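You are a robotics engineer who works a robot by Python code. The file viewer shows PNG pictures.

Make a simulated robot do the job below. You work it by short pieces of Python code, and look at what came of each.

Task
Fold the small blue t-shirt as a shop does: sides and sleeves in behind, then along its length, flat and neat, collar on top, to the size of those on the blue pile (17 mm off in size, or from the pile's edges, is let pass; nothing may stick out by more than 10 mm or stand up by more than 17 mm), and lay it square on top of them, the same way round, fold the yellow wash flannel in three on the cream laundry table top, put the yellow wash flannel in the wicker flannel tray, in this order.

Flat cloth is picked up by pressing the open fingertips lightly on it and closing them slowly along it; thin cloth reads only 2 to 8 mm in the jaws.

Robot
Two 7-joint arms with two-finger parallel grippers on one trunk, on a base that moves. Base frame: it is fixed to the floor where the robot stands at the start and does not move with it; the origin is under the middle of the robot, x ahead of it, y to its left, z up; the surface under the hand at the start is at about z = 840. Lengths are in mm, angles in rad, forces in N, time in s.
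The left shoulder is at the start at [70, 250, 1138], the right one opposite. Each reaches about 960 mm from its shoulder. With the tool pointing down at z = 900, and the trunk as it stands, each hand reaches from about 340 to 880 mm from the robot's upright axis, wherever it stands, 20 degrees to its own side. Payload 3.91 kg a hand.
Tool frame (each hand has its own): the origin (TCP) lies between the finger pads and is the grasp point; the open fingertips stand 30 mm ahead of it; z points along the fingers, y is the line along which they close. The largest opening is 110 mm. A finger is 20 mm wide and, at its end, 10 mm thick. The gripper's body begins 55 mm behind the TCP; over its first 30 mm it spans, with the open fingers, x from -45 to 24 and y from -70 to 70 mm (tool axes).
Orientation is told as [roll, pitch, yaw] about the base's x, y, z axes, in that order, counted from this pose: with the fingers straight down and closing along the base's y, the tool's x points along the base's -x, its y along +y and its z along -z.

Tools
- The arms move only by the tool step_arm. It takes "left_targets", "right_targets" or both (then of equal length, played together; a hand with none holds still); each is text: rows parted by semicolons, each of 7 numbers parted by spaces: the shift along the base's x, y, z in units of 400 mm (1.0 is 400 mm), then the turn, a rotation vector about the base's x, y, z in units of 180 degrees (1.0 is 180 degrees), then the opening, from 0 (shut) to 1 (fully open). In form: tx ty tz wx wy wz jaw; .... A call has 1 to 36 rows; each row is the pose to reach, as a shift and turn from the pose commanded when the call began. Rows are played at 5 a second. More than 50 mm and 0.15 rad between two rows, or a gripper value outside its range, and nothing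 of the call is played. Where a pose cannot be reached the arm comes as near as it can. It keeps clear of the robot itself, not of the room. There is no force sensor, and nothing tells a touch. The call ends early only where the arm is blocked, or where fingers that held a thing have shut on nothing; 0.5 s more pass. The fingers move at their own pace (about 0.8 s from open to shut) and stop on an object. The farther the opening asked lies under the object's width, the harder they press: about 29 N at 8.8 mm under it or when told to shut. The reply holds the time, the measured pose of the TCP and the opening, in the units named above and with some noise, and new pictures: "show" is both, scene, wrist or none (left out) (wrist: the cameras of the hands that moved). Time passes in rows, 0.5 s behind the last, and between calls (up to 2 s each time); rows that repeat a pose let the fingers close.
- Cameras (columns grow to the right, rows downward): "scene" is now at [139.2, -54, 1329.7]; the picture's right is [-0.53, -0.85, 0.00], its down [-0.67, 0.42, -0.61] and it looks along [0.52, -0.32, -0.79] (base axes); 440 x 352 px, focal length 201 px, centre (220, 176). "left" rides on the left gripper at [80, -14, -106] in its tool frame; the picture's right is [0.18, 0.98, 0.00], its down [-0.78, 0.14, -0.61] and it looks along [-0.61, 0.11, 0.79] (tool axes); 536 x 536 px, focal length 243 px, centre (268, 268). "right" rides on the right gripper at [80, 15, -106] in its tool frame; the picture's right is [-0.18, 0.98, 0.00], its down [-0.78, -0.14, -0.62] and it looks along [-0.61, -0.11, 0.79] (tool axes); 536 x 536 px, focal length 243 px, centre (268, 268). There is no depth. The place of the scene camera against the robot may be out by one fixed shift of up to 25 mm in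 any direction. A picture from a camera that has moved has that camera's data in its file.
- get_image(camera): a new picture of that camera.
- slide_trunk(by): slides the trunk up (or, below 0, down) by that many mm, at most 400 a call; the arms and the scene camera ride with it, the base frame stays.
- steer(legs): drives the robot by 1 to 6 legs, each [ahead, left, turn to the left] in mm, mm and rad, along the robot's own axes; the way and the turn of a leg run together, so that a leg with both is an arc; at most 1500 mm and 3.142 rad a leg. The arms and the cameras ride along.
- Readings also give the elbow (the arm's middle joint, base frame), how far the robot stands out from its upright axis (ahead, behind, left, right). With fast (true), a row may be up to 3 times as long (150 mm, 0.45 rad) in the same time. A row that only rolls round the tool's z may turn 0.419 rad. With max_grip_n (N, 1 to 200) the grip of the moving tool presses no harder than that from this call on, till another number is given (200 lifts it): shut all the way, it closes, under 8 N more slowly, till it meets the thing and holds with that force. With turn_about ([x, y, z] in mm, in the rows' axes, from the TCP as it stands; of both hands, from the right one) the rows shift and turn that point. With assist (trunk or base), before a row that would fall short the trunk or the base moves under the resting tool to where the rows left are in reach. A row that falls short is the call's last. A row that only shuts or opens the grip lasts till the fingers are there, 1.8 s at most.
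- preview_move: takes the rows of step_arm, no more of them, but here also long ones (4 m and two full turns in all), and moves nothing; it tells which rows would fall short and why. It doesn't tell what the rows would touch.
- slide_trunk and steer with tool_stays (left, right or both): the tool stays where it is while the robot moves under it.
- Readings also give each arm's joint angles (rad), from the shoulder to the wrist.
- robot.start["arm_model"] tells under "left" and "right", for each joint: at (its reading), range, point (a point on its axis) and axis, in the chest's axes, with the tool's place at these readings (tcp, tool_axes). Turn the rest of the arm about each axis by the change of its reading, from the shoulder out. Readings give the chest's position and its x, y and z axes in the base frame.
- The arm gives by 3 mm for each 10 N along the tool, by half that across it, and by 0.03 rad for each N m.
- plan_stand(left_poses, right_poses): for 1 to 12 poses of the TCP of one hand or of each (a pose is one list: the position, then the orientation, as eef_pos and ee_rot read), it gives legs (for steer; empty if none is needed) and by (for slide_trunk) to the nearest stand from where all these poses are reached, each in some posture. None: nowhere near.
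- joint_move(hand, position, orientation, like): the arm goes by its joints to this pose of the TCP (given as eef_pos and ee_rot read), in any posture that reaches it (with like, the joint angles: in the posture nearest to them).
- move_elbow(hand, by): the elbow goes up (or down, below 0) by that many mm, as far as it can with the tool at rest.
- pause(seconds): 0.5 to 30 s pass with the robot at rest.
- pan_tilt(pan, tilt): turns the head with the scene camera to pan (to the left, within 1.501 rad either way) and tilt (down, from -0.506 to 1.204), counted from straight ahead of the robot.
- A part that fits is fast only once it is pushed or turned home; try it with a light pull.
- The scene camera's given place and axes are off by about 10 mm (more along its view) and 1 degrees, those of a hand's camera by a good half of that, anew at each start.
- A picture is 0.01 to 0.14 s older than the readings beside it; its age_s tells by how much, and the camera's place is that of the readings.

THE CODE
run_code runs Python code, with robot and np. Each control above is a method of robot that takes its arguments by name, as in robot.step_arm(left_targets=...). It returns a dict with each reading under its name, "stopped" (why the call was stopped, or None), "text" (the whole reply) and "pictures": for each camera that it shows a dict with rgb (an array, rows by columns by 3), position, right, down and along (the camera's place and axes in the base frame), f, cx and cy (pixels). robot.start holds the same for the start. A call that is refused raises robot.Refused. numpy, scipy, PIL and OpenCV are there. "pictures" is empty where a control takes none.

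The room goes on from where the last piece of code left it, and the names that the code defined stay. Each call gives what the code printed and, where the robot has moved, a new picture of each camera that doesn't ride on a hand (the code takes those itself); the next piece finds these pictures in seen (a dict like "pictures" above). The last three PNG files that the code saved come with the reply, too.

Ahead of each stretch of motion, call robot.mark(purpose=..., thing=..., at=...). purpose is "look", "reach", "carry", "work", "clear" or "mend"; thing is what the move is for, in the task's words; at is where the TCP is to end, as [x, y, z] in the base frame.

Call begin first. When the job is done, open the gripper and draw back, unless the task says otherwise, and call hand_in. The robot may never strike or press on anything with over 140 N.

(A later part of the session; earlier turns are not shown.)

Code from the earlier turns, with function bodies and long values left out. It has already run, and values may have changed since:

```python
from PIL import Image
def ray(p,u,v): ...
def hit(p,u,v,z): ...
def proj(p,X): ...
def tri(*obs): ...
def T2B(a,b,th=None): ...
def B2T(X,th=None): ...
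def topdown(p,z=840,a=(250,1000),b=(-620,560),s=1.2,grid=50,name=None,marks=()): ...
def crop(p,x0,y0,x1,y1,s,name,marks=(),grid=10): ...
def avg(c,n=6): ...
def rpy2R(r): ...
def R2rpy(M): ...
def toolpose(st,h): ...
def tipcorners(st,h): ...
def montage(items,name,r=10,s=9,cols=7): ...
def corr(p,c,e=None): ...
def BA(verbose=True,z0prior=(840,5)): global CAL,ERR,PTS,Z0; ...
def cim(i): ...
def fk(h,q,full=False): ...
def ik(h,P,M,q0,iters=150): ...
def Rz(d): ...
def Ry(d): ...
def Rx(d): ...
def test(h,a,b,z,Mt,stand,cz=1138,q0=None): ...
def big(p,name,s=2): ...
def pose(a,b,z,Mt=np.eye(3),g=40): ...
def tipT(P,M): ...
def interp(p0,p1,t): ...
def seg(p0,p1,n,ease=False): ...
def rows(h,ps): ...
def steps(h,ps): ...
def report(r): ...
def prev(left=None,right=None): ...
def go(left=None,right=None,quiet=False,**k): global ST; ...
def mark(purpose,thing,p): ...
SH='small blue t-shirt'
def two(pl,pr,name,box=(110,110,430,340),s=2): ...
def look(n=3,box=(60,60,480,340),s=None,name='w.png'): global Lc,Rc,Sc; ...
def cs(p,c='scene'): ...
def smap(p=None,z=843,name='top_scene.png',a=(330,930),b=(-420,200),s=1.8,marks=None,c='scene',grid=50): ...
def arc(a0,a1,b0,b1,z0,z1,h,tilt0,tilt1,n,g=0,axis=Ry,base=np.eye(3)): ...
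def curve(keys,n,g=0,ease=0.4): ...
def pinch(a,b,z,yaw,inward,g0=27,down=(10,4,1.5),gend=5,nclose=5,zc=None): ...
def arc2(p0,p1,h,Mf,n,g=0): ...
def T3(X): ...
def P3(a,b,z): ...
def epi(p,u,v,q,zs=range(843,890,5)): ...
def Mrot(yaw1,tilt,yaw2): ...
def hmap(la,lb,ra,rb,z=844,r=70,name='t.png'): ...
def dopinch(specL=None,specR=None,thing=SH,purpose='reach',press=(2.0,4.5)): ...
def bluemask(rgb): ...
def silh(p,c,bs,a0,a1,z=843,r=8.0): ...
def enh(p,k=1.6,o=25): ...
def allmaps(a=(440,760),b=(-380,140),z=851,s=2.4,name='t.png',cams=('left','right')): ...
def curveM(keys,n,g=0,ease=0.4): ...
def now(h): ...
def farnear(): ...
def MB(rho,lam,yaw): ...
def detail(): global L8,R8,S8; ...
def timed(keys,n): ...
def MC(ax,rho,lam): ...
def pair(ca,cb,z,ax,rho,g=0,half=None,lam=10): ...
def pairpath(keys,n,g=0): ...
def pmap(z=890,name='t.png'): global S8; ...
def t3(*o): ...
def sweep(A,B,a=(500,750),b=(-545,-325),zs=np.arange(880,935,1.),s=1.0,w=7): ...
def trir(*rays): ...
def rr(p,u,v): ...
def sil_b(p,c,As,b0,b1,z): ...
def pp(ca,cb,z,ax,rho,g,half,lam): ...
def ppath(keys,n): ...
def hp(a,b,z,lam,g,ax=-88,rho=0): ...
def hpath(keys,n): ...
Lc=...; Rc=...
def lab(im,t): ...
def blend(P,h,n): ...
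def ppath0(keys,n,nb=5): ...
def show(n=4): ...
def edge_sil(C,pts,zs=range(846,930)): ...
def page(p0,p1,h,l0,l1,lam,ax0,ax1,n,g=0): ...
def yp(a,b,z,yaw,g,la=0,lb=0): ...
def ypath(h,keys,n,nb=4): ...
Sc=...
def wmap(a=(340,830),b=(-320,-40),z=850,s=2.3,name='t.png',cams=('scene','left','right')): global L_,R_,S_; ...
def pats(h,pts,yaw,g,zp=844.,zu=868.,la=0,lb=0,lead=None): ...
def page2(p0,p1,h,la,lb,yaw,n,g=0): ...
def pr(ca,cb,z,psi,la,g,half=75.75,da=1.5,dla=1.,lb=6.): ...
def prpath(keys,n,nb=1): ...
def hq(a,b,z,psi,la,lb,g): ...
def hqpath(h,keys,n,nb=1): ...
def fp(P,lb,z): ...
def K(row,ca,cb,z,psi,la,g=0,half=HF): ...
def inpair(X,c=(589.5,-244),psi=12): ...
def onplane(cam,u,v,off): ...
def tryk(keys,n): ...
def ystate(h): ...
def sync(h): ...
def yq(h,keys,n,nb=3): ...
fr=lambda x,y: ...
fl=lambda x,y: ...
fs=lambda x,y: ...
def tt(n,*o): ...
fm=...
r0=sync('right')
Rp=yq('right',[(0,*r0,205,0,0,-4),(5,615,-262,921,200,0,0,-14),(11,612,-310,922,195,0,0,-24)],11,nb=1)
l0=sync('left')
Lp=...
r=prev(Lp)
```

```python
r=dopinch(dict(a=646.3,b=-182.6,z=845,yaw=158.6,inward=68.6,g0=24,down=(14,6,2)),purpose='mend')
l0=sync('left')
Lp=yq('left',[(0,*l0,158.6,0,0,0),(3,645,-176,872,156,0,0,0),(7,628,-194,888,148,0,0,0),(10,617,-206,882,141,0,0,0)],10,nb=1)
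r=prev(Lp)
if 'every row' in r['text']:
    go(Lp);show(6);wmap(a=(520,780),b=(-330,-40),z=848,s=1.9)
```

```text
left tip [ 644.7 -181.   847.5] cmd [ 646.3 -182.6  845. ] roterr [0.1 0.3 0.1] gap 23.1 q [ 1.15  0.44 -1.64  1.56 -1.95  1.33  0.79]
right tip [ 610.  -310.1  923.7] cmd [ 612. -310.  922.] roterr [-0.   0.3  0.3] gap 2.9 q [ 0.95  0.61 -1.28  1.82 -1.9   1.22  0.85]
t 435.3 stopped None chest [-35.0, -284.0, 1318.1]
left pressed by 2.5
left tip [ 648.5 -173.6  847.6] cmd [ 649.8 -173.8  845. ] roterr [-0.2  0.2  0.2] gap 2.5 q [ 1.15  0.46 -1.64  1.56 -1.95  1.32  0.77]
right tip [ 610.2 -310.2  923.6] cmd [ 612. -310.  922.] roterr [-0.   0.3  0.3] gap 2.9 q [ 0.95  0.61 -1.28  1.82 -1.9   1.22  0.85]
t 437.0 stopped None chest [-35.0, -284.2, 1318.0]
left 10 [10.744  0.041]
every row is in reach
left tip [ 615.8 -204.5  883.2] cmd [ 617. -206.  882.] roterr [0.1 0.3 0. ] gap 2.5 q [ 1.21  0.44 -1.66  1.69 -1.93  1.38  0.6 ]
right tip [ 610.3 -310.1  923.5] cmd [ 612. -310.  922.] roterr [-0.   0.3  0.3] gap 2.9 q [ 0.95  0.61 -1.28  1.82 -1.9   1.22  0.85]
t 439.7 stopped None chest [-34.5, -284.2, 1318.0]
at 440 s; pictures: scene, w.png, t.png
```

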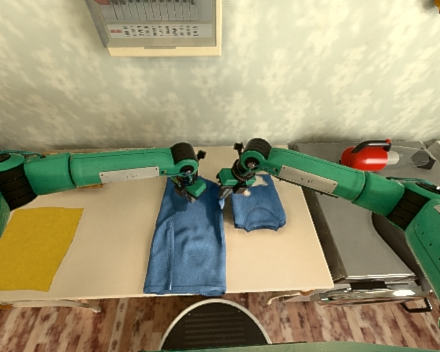

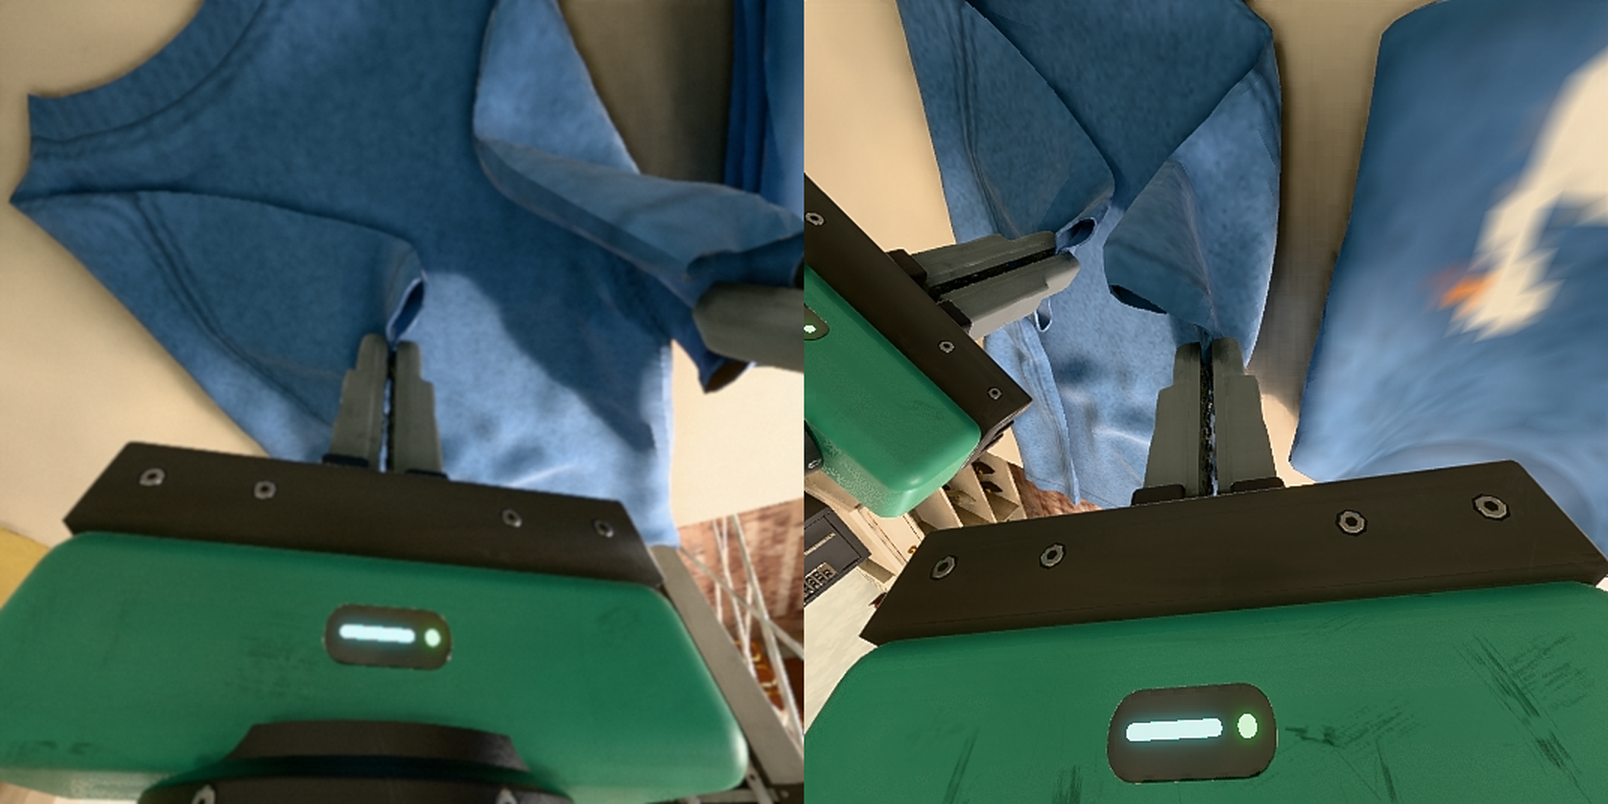

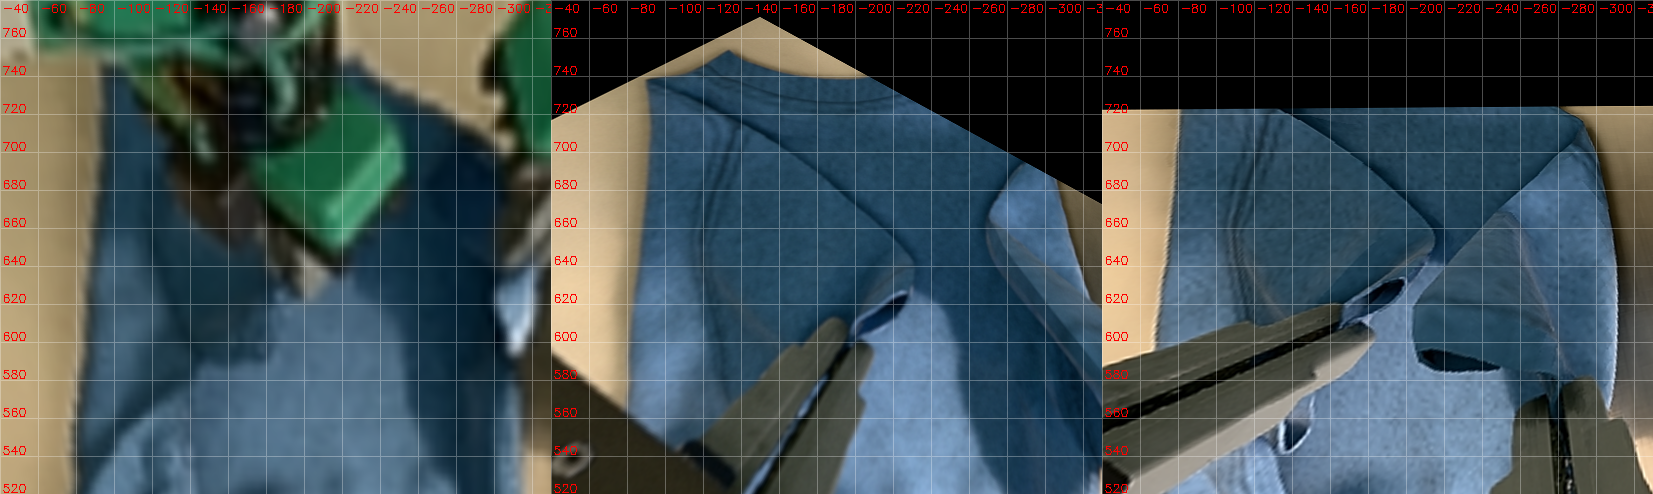

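```python
l0=sync('left')
Lp=yq('left',[(0,*l0,141,0,0,0),(3,614,-209,856,140,0,-3,-4),(5,611,-212,854,140,12,-3,-4),(7,603,-222,856,140,20,-3,-4),(10,585,-226,888,143,24,-2,-2),(15,470,-262,915,162,24,0,0),(20,362,-304,890,178,24,0,0),(22,348,-311,866,180,24,0,0)],22,nb=1)
r=prev(Lp)
if 'every row' in r['text']:
    mark('mend',SH,Lp[-1]);go(Lp);show(6)
    L_=cs(Lc,'left');R_=cs(Rc,'right');S_=cs(Sc)
    Image.fromarray(np.hstack([topdown(S_,z=849,a=(300,780),b=(-340,-40),s=1.8,grid=20),topdown(L_,z=846,a=(290,506),b=(-360,-130),s=4,grid=20,marks=fm('left'))])).save('t.png')
```

```text
left 22 [28.883  0.072]
every row is in reach
left tip [ 346.  -309.8  867.1] cmd [ 348. -311.  866.] roterr [-0.1  0.3  0.1] gap 25.1 q [ 0.91  0.2  -1.76  2.1  -2.28  1.65  1.93]
right tip [ 610.  -310.6  923.8] cmd [ 612. -310.  922.] roterr [0.  0.3 0.3] gap 2.9 q [ 0.95  0.61 -1.28  1.82 -1.9   1.22  0.85]
t 444.5 stopped None chest [-35.5, -284.5, 1318.2]
at 445 s; pictures: scene, w.png, t.png
```

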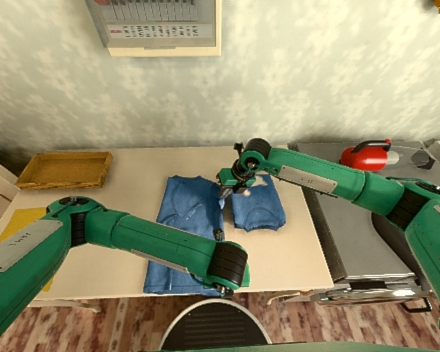

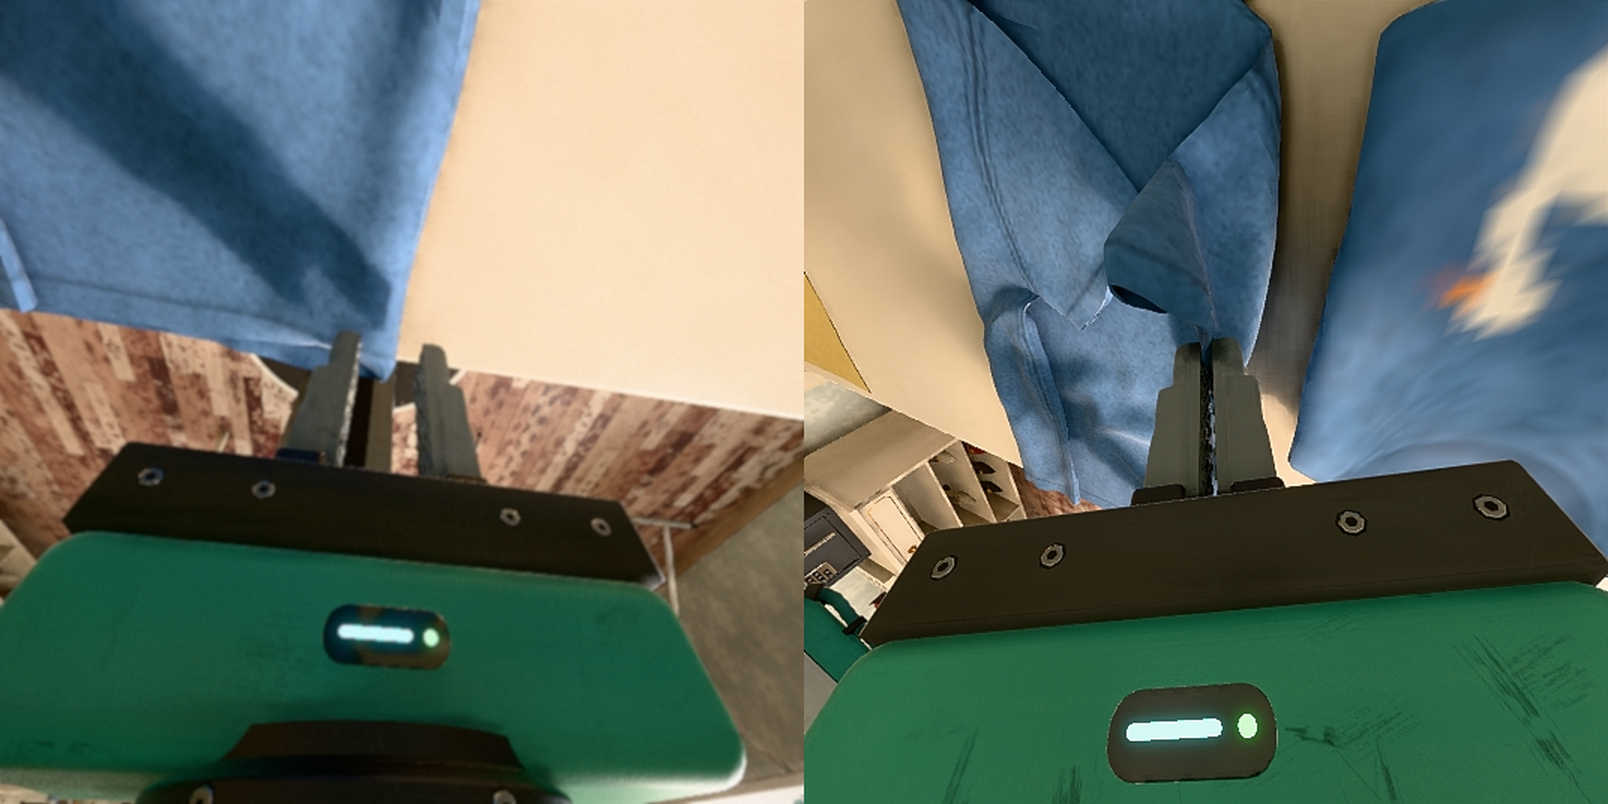

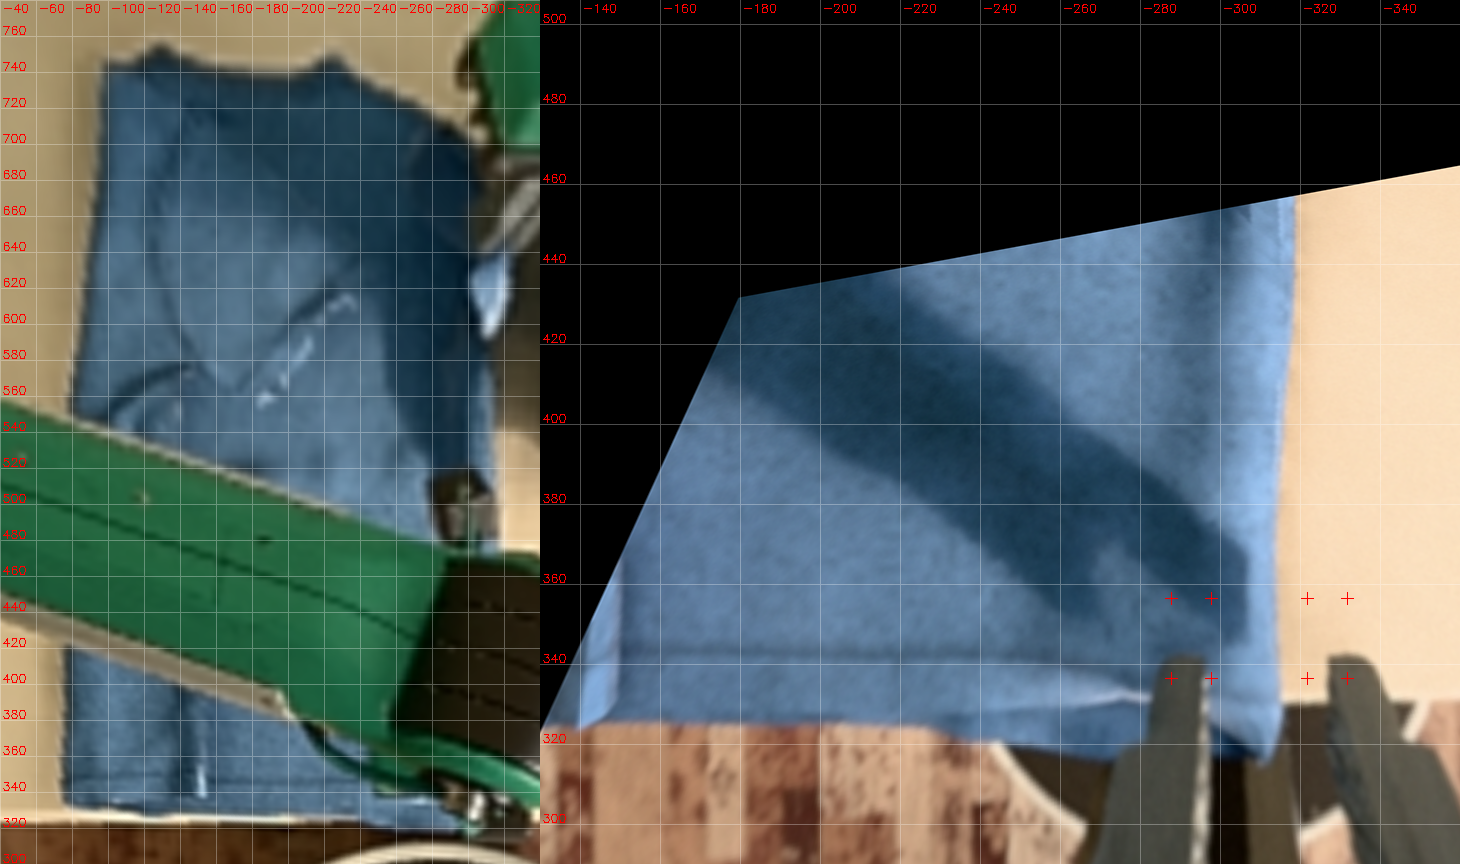

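```python
r=dopinch(dict(a=348,b=-311,z=842.3,yaw=180,inward=90,g0=24,down=(14,6,2)),purpose='mend')
l0=sync('left');r0=sync('right')
Lp=yq('left',[(0,*l0,180,0,0,0),(3,347,-296,868,180,0,0,-2),(7,345,-268,893,180,0,0,0),(11,344,-228,892,180,0,0,4),(15,344,-203,872,180,0,0,8)],15,nb=1)
Rp=yq('right',[(0,*r0,195,0,0,-24),(3,612,-296,926,196,0,0,-20),(7,614,-250,928,200,0,0,-12),(11,617,-192,912,205,0,0,-3),(15,619,-153,884,208,0,0,4)],15,nb=1)
r=prev(Lp,Rp)
if 'every row' in r['text']:
    mark('mend',SH,Rp[-1]);go(Lp,Rp);show(6);wmap(a=(300,800),b=(-340,-20),z=849,s=1.75)
```

```text
left tip [ 346.3 -310.3  844.9] cmd [ 348.  -311.   842.3] roterr [-0.1  0.3  0.1] gap 25.3 q [ 0.89  0.2  -1.78  2.06 -2.32  1.61  1.91]
right tip [ 610.  -310.6  923.8] cmd [ 612. -310.  922.] roterr [-0.   0.3  0.3] gap 2.9 q [ 0.95  0.61 -1.28  1.82 -1.9   1.22  0.85]
t 445.5 stopped None chest [-35.6, -284.3, 1318.3]
left pressed by 2.6
left tip [ 346.6 -301.4  844.8] cmd [ 348.  -301.5  842.3] roterr [0.1 0.1 0.1] gap 1.9 q [ 0.89  0.22 -1.79  2.08 -2.33  1.61  1.9 ]
right tip [ 610.  -310.5  923.7] cmd [ 612. -310.  922.] roterr [0.  0.3 0.3] gap 2.9 q [ 0.95  0.61 -1.28  1.82 -1.9   1.22  0.85]
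t 447.3 stopped None chest [-35.8, -284.3, 1318.2]
left 15 [11.372  0.019]
right 15 [17.181  0.047]
every row is in reach
left tip [ 342.1 -200.8  873. ] cmd [ 344. -203.  872.] roterr [-0.   0.3  0.2] gap 1.9 q [ 0.92  0.6  -1.79  2.36 -2.4   1.44  1.81]
right tip [ 617.1 -151.5  885.5] cmd [ 619. -153.  884.] roterr [0.  0.3 0.1] gap 2.9 q [ 1.12 -0.01 -1.54  1.32 -2.03  1.56  0.86]
t 451.2 stopped None chest [-34.2, -282.4, 1318.6]
at 454 s; pictures: scene, w.png, t.png
```

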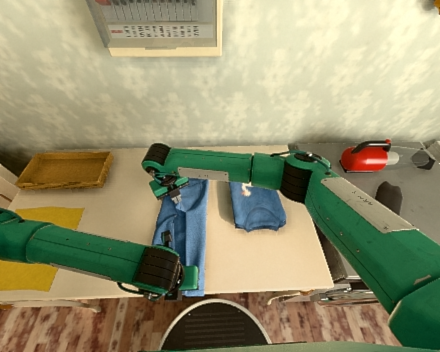

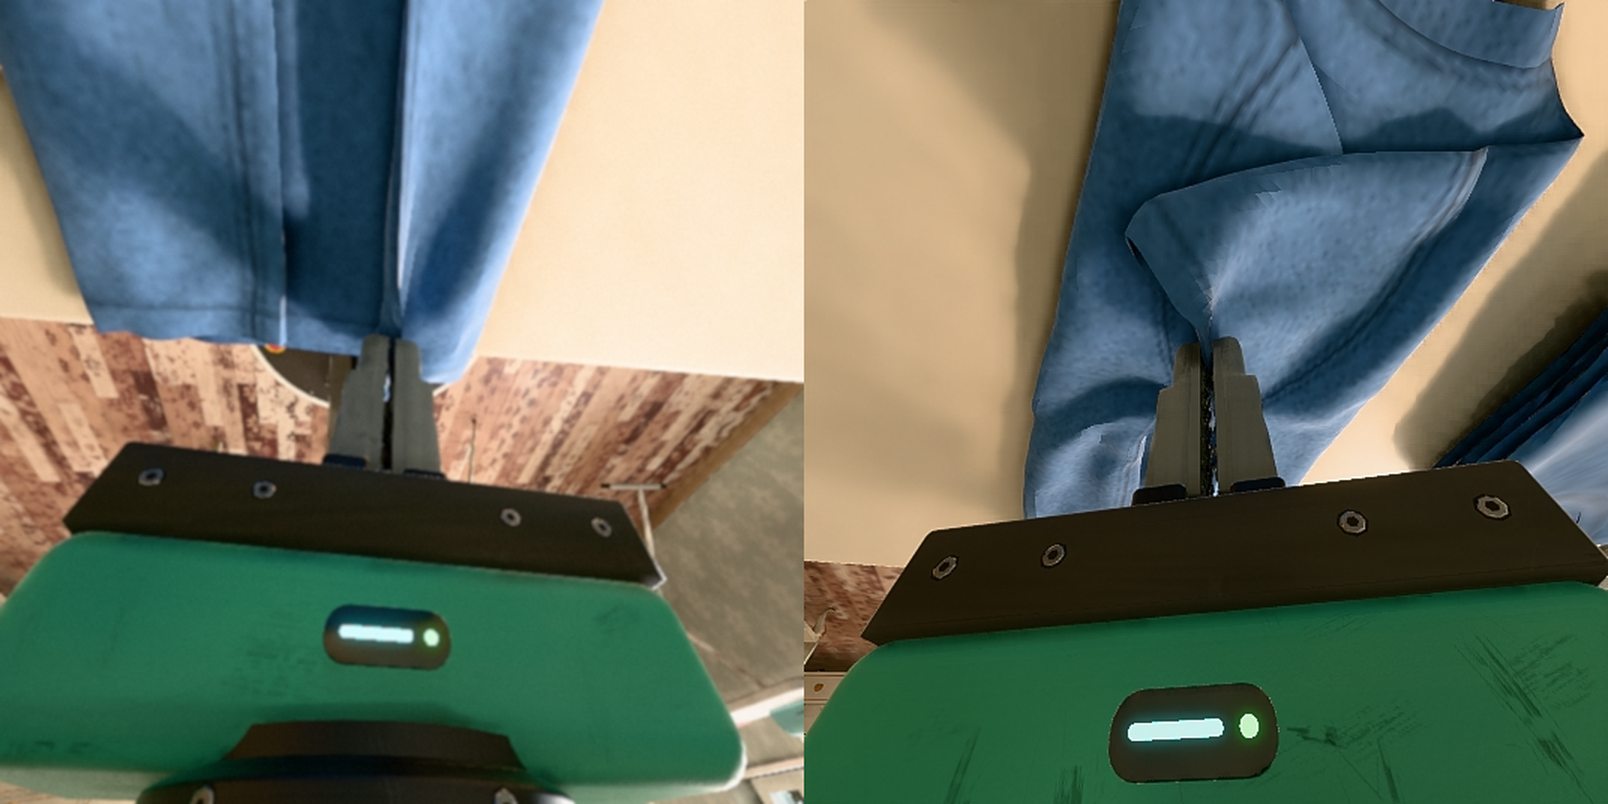

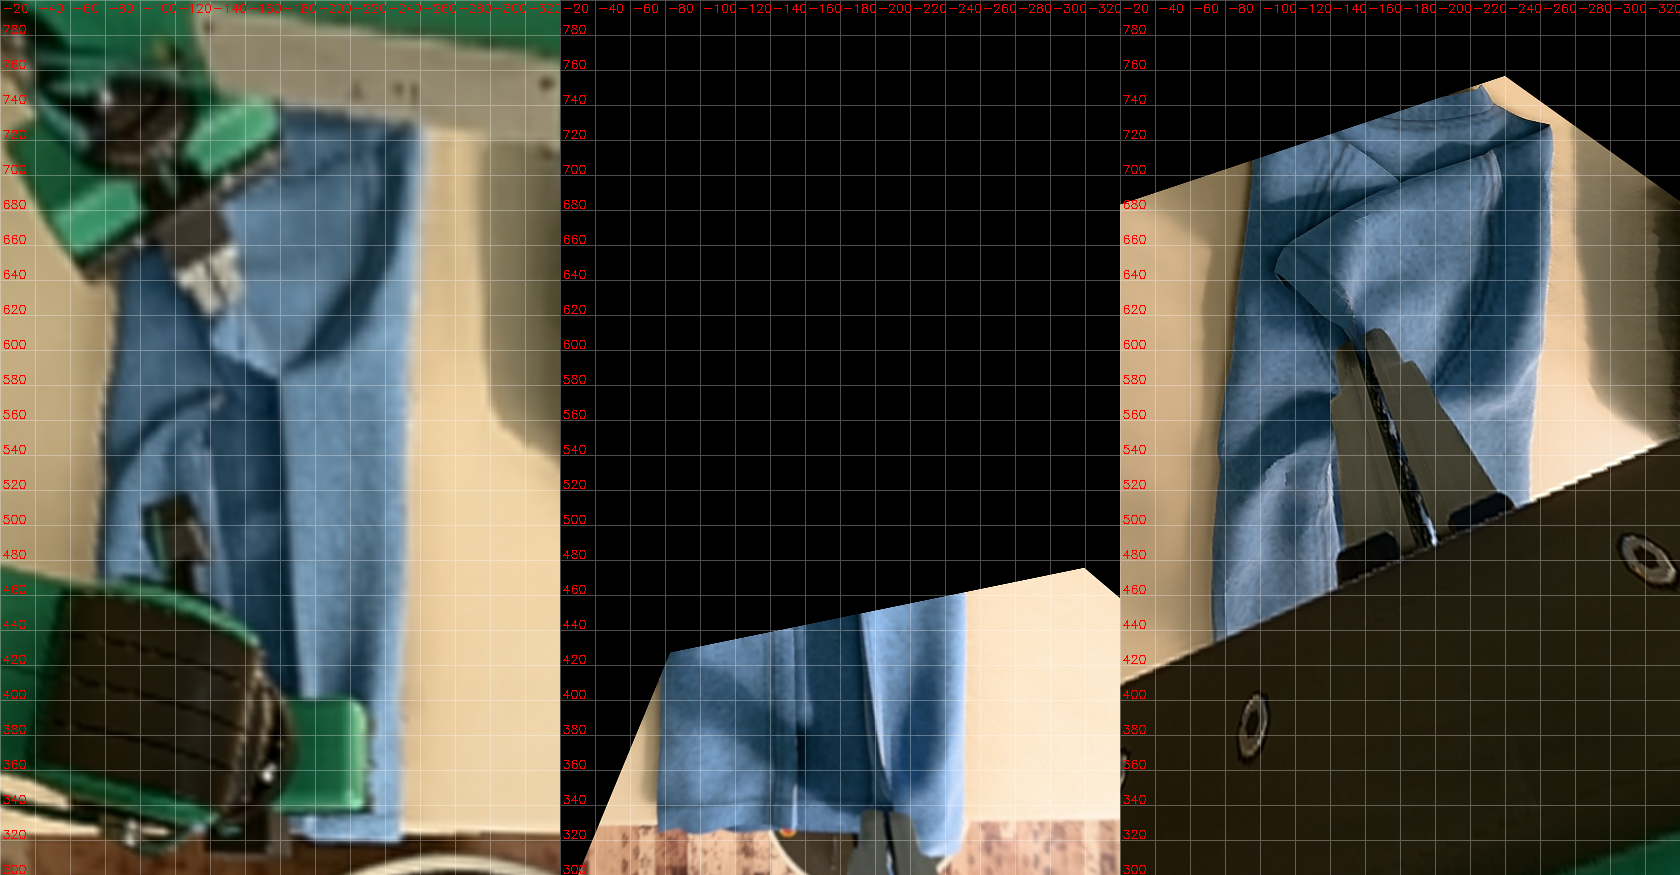

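```python
l0=sync('left');r0=sync('right')
Lp=yq('left',[(0,*l0,180,0,0,8),(2,345,-194,867,180,0,0,10),(4,346,-191,854,180,0,0,13),(6,346,-187,853,180,12,0,13),(8,346,-174,856,180,20,0,11),(11,348,-172,890,168,18,0,7),(21,350,-235,900,95,14,0,0)],21,nb=1)
Rp=yq('right',[(0,*r0,208,0,0,4),(2,620,-144,877,208,0,0,6),(4,620,-142,859,208,0,0,8),(6,618,-139,858,208,12,0,8),(8,612,-127,861,208,20,0,7),(11,620,-130,895,196,18,0,3),(21,690,-250,905,118,14,0,0)],21,nb=1)
r=prev(Lp,Rp)
if 'every row' in r['text']:
    go(Lp,Rp);show(8);wmap(a=(300,800),b=(-340,-20),z=849,s=1.75)
```

```text
left 21 [15.474  0.143]
right 21 [22.193  0.154]
every row is in reach
Traceback (most recent call last):
  File "code173", line 6, in <module>
    go(Lp,Rp);show(8);wmap(a=(300,800),b=(-340,-20),z=849,s=1.75)
    ~~^^^^^^^
  File "code13", line 44, in go
    r=robot.step_arm(**kw,**k);ST=r
Refused: row 21 steps farther than a row can; nothing moved
at 456 s; pictures: scene
```

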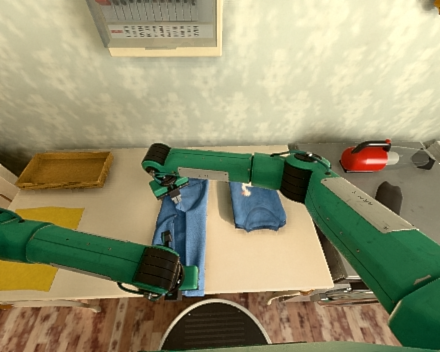

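```python
def ok(Lp=None,Rp=None):
    r=prev(Lp,Rp)
    return 'every row' in r['text'] and all(steps(h,p)[0]<=49.5 and steps(h,p)[1]<=0.149 for h,p in (('left',Lp),('right',Rp)) if p is not None)
Lp=yq('left',[(0,*l0,180,0,0,8),(2,345,-194,867,180,0,0,10),(4,346,-191,854,180,0,0,13),(6,346,-187,853,180,12,0,13),(8,346,-174,856,180,20,0,11),(11,348,-172,890,168,18,0,7),(23,350,-235,900,92,14,0,0)],23,nb=1)
Rp=yq('right',[(0,*r0,208,0,0,4),(2,620,-144,877,208,0,0,6),(4,620,-142,859,208,0,0,8),(6,618,-139,858,208,12,0,8),(8,612,-127,861,208,20,0,7),(11,620,-130,895,194,18,0,3),(23,570,-250,905,104,14,0,0)],23,nb=1)
if ok(Lp,Rp):
    mark('mend',SH,Rp[3]);go(Lp,Rp);show(8);wmap(a=(300,800),b=(-340,-20),z=849,s=1.75)
```

```text
left 23 [15.539  0.122]
right 23 [19.013  0.145]
every row is in reach
left tip [ 348.7 -234.2  901.2] cmd [ 350. -235.  900.] roterr [0.1 0.3 0.2] gap 13.9 q [ 1.27  0.3  -2.    2.3  -2.14  1.4   0.56]
right tip [ 569.  -248.8  905.6] cmd [ 570. -250.  905.] roterr [0.4 0.  0.1] gap 13.7 q [ 0.85  0.26 -1.24  1.74 -2.25  1.76  2.64]
t 461.3 stopped None chest [-34.8, -283.6, 1318.8]
at 461 s; pictures: scene, w.png, t.png
```

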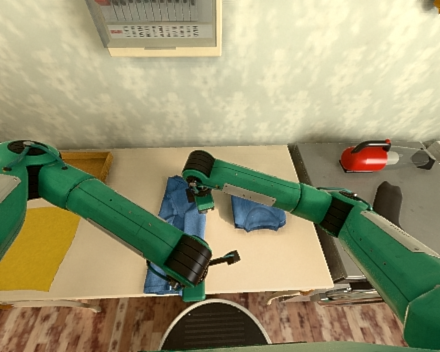

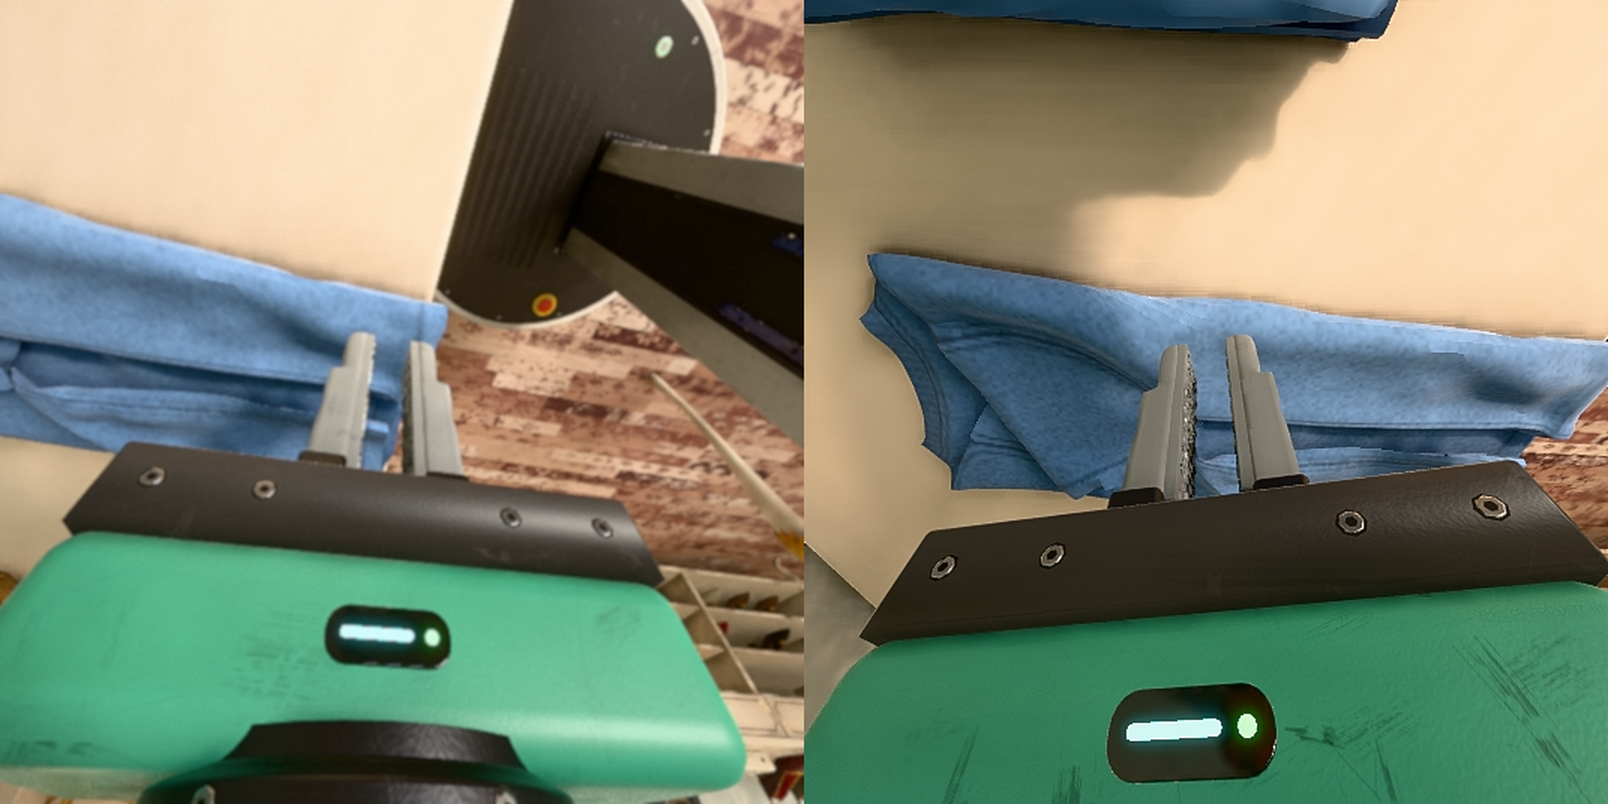

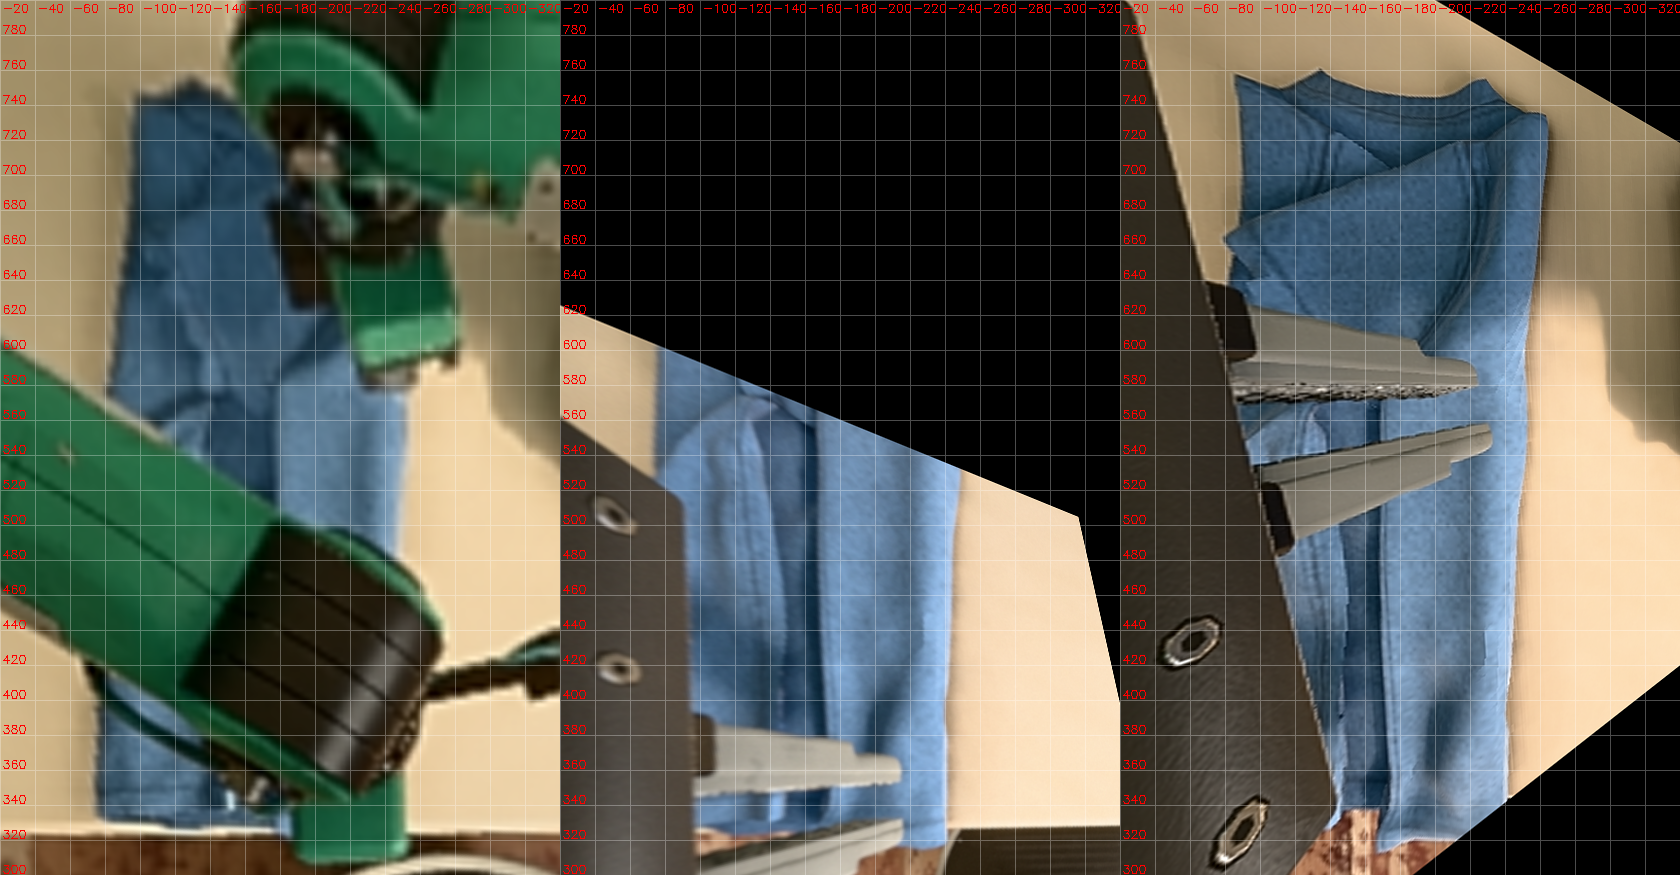

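```python
pl=[(489,-240),(441,-237),(393,-235),(347,-234)];prr=[(704,-256),(654,-252),(604,-249),(552,-245)]
l0=sync('left');r0=sync('right')
Lp=yq('left',[(0,*l0,92,14,0,0),(5,470,-240,892,92,14,0,0),(7,489,-240,868,92,14,0,0)],7,nb=1)+pats('left',pl,92,14,844.5,870)
Rp=yq('right',[(0,*r0,104,14,0,0),(5,686,-255,895,97,14,0,0),(7,704,-256,868,96,14,0,0)],7,nb=1)+pats('right',prr,96,14,844.5,870)
print(len(Lp),len(Rp))
Lp+=[yp(347,-234,858,92,14),yp(346,-228,876,92,16)];Rp+=[yp(552,-245,858,96,14),yp(548,-245,876,96,16)]
if len(Lp)==len(Rp) and ok(Lp,Rp):
    mark('work',SH,Rp[9]);go(Lp,Rp)
    for la in (0,-6,-10):
      for yw in (91,100):
        a=[yp(338,-120,876,91,24,la,7),yp(334,-88,846,91,24,la,7)];b=[yp(400,-240,876,yw,24,0,-7),yp(324,-234,846,yw,24,la,-7)]
        print(la,yw,robot.preview_move(left_targets=rows('left',a),right_targets=rows('right',b))['text'][:330].replace('\n',' | '))
```

```text
31 31
left 33 [32.459  0.   ]
right 33 [31.48   0.028]
every row is in reach
left tip [ 345.  -227.6  877. ] cmd [ 346. -228.  876.] roterr [-0.1  0.1  0.3] gap 16.9 q [ 1.23  0.32 -2.05  2.28 -2.21  1.38  0.56]
right tip [ 546.5 -243.5  876.5] cmd [ 548. -245.  876.] roterr [ 0.  -0.1  0. ] gap 13.7 q [ 0.78  0.25 -1.25  1.76 -2.32  1.75  2.79]
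t 468.5 stopped None chest [-34.9, -283.7, 1317.3]
0 91 every row is in reach
0 100 every row is in reach
-6 91 right hand would fall short: row 2 (row 2: joint 5, 7 at its end (1 is at the shoulder); short by 5.0 mm and 0.017 rad; the last pose is in reach with the trunk moved by -300.0 mm; with assist the robot looks for a place from which the rows are in reach)
-6 100 every row is in reach
-10 91 right hand would fall short: row 2 (row 2: joint 5, 7 at its end (1 is at the shoulder); short by 23.0 mm and 0.052 rad; the last pose is in reach with the trunk moved by 150.0 mm; with assist the robot looks for a place from which the rows are in reach)
-10 100 every row is in reach
at 469 s; pictures: scene
```

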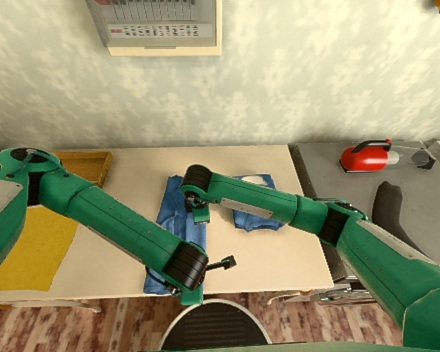

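```python
l0=sync('left');r0=sync('right')
Lp=yq('left',[(0,*l0,92,16,0,0),(3,342,-170,888,91,20,-1,3),(7,337,-98,885,91,24,-4,7),(14,335,-89,870,91,24,-6,7)],14,nb=1)
Rp=yq('right',[(0,*r0,96,16,0,0),(4,515,-245,890,97,20,-1,-3),(11,350,-237,888,99,24,-5,-7),(14,327,-234,870,99,24,-6,-7)],14,nb=1)
if ok(Lp,Rp):
    mark('reach',SH,Rp[-1]);go(Lp,Rp);show(8)
    L_=cs(Lc,'left');R_=cs(Rc,'right');S_=cs(Sc)
    Image.fromarray(np.hstack([topdown(S_,z=849,a=(300,780),b=(-300,-50),s=2,grid=20),np.vstack([topdown(L_,z=848,a=(290,410),b=(-200,-50),s=4,grid=20,marks=fm('left')),topdown(R_,z=848,a=(290,410),b=(-290,-140),s=4,grid=20,marks=fm('right'))])])).save('t.png')
```

```text
left 14 [23.546  0.027]
right 14 [29.964  0.018]
every row is in reach
left tip [333.8 -87.6 871.1] cmd [335. -89. 870.] roterr [-0.2  0.4  0.2] gap 22.9 q [ 1.13  0.91 -2.14  2.5  -2.62  1.22  0.27]
right tip [ 326.1 -233.2  870.4] cmd [ 327. -234.  870.] roterr [-0.1  0.1  0.1] gap 23.6 q [ 0.42  0.28 -1.44  2.23 -2.77  1.85  3.01]
t 472.4 stopped None chest [-36.1, -281.9, 1318.5]
at 472 s; pictures: scene, w.png, t.png
```

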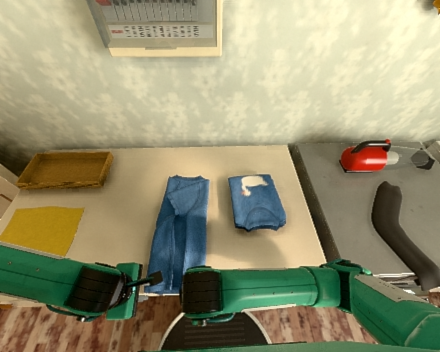

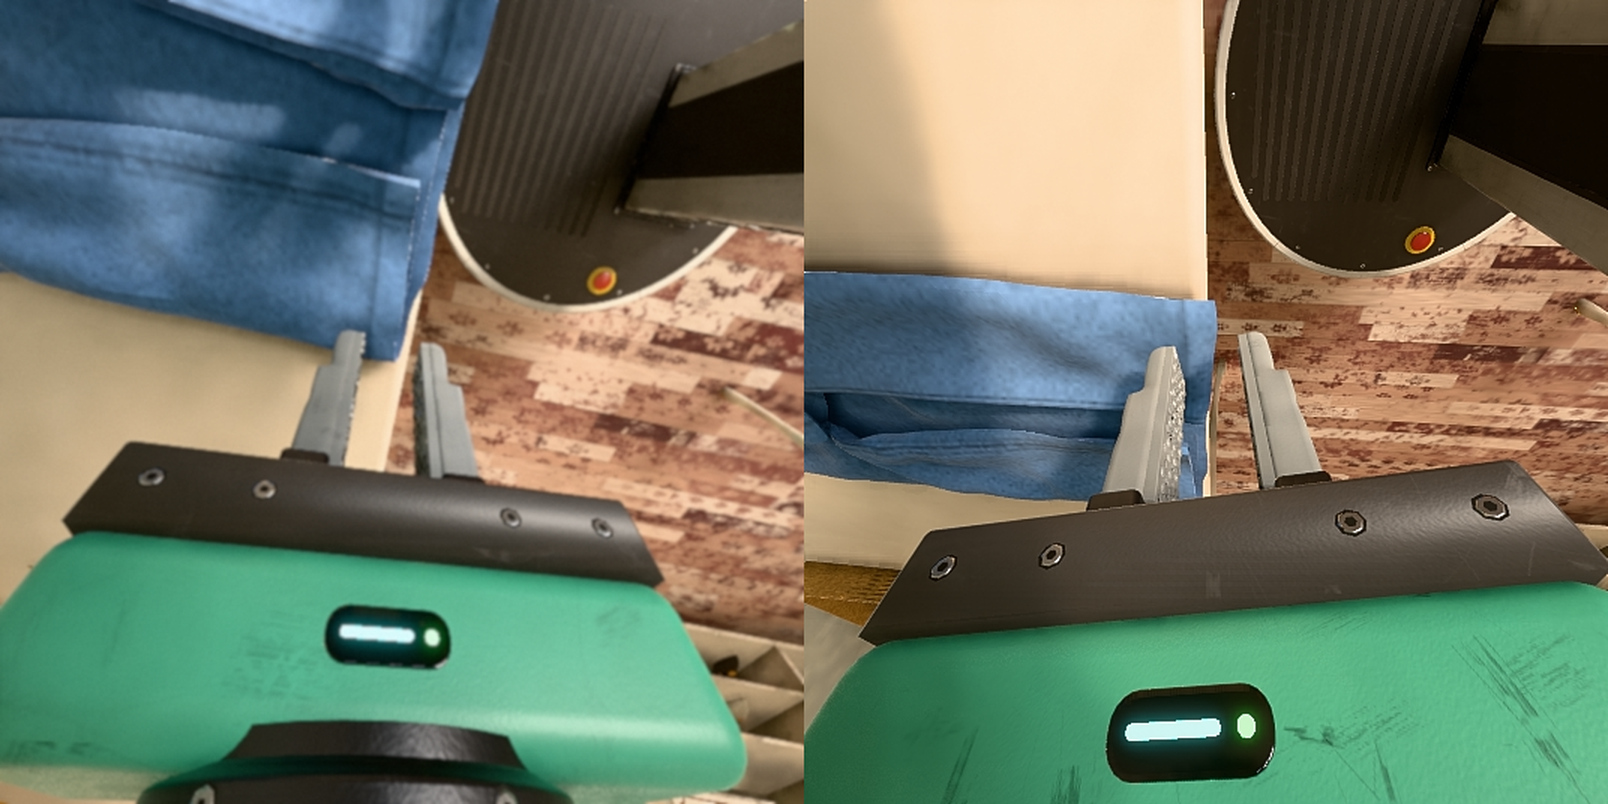

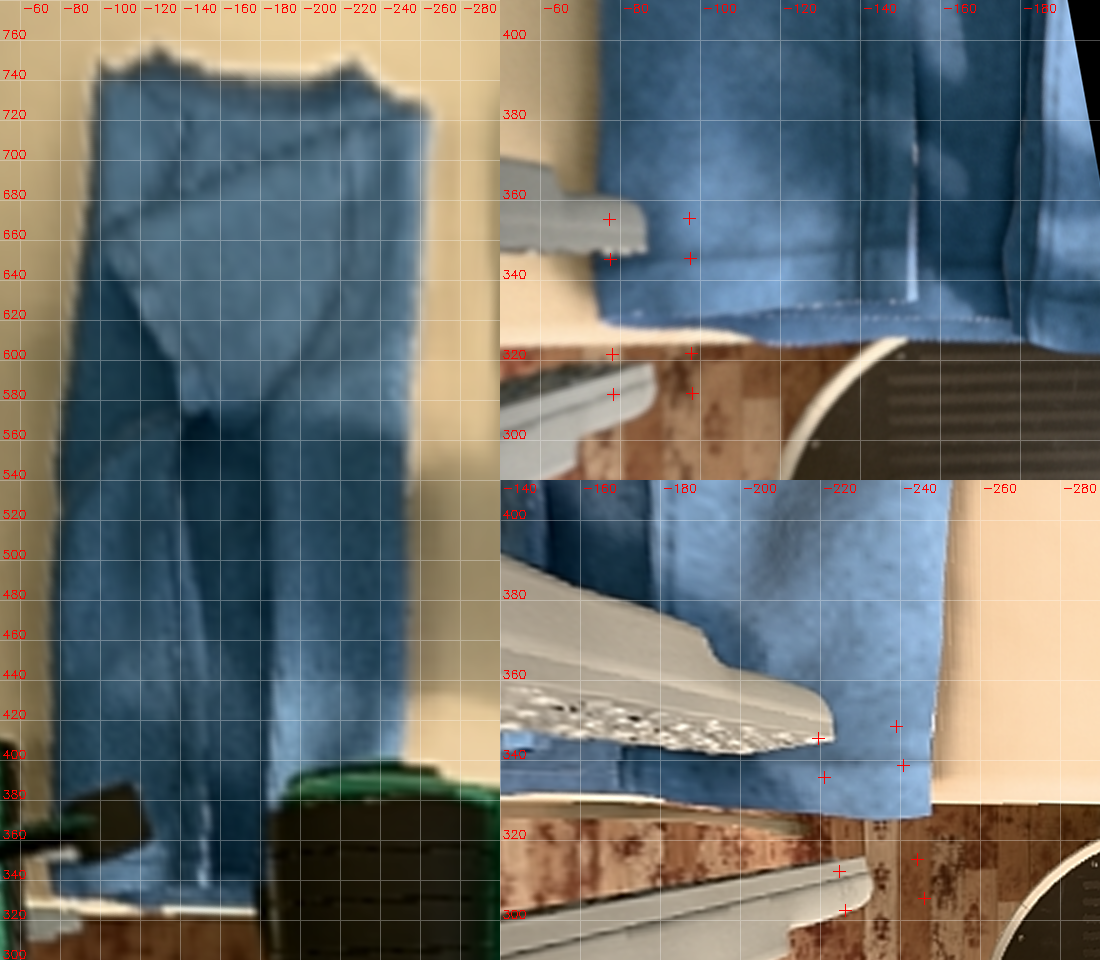

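```python
ML=Ry(-7)@Rx(-7)@Rz(91);MR=Ry(-7)@Rx(7)@Rz(99)
r=dopinch(dict(a=337,b=-89,z=843.5,yaw=ML,inward=1,g0=24,down=(14,6,2)),dict(a=334,b=-236.5,z=843.5,yaw=MR,inward=9,g0=24,down=(14,6,2)))
l0=sync('left');r0=sync('right');print(l0,r0)
Lp=yq('left',[(0,*l0,91,0,-7,7),(4,l0[0]+8,l0[1],888,91,0,-7,7)],4,nb=1)
Rp=yq('right',[(0,*r0,99,0,-7,-7),(4,r0[0]+8,r0[1],888,99,0,-7,-7)],4,nb=1)
if ok(Lp,Rp):
    mark('work',SH,yp(725,-180,865,91,0));go(Lp,Rp);show(6)
```

```text
left tip [335.3 -87.3 844.3] cmd [337.  -89.  843.5] roterr [0.2 0.1 0.2] gap 23.1 q [ 1.07  0.89 -2.15  2.44 -2.71  1.2   0.28]
right tip [ 332.5 -235.5  844.8] cmd [ 334.  -236.5  843.5] roterr [ 0.3 -0.1  0. ] gap 23.7 q [ 0.4   0.31 -1.46  2.18 -2.82  1.76  2.99]
t 473.5 stopped None chest [-36.2, -282.0, 1318.6]
left pressed by 0.8
right pressed by 1.3
left tip [332.1 -88.1 844.2] cmd [346.5 -88.8 840.6] roterr [-0.2  1.5  0.4] gap 12.8 q [ 1.08  0.89 -2.14  2.43 -2.66  1.17  0.26]
right tip [ 340.7 -233.1  845.7] cmd [ 343.4 -235.   841.1] roterr [ 0.3 -0.2 -0. ] gap 2.9 q [ 0.42  0.3  -1.44  2.16 -2.8   1.76  2.98]
t 475.5 stopped None chest [-40.5, -280.0, 1318.6]
[346.4985531  -88.83420214 840.62993038] [ 343.38303924 -235.01387258  841.06974932]
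left 4 [12.01  0.  ]
right 4 [11.902  0.   ]
every row is in reach
left tip [353.1 -87.3 888.9] cmd [354.5 -88.8 888. ] roterr [0.2 0.3 0.3] gap 2.9 q [ 1.18  0.91 -2.11  2.51 -2.56  1.23  0.25]
right tip [ 349.9 -234.2  889.4] cmd [ 351.4 -235.   888. ] roterr [ 0.2 -0.1  0.1] gap 2.5 q [ 0.45  0.27 -1.38  2.24 -2.74  1.88  2.98]
t 476.8 stopped None chest [-35.8, -281.9, 1318.8]
at 477 s; pictures: scene, w.png
```

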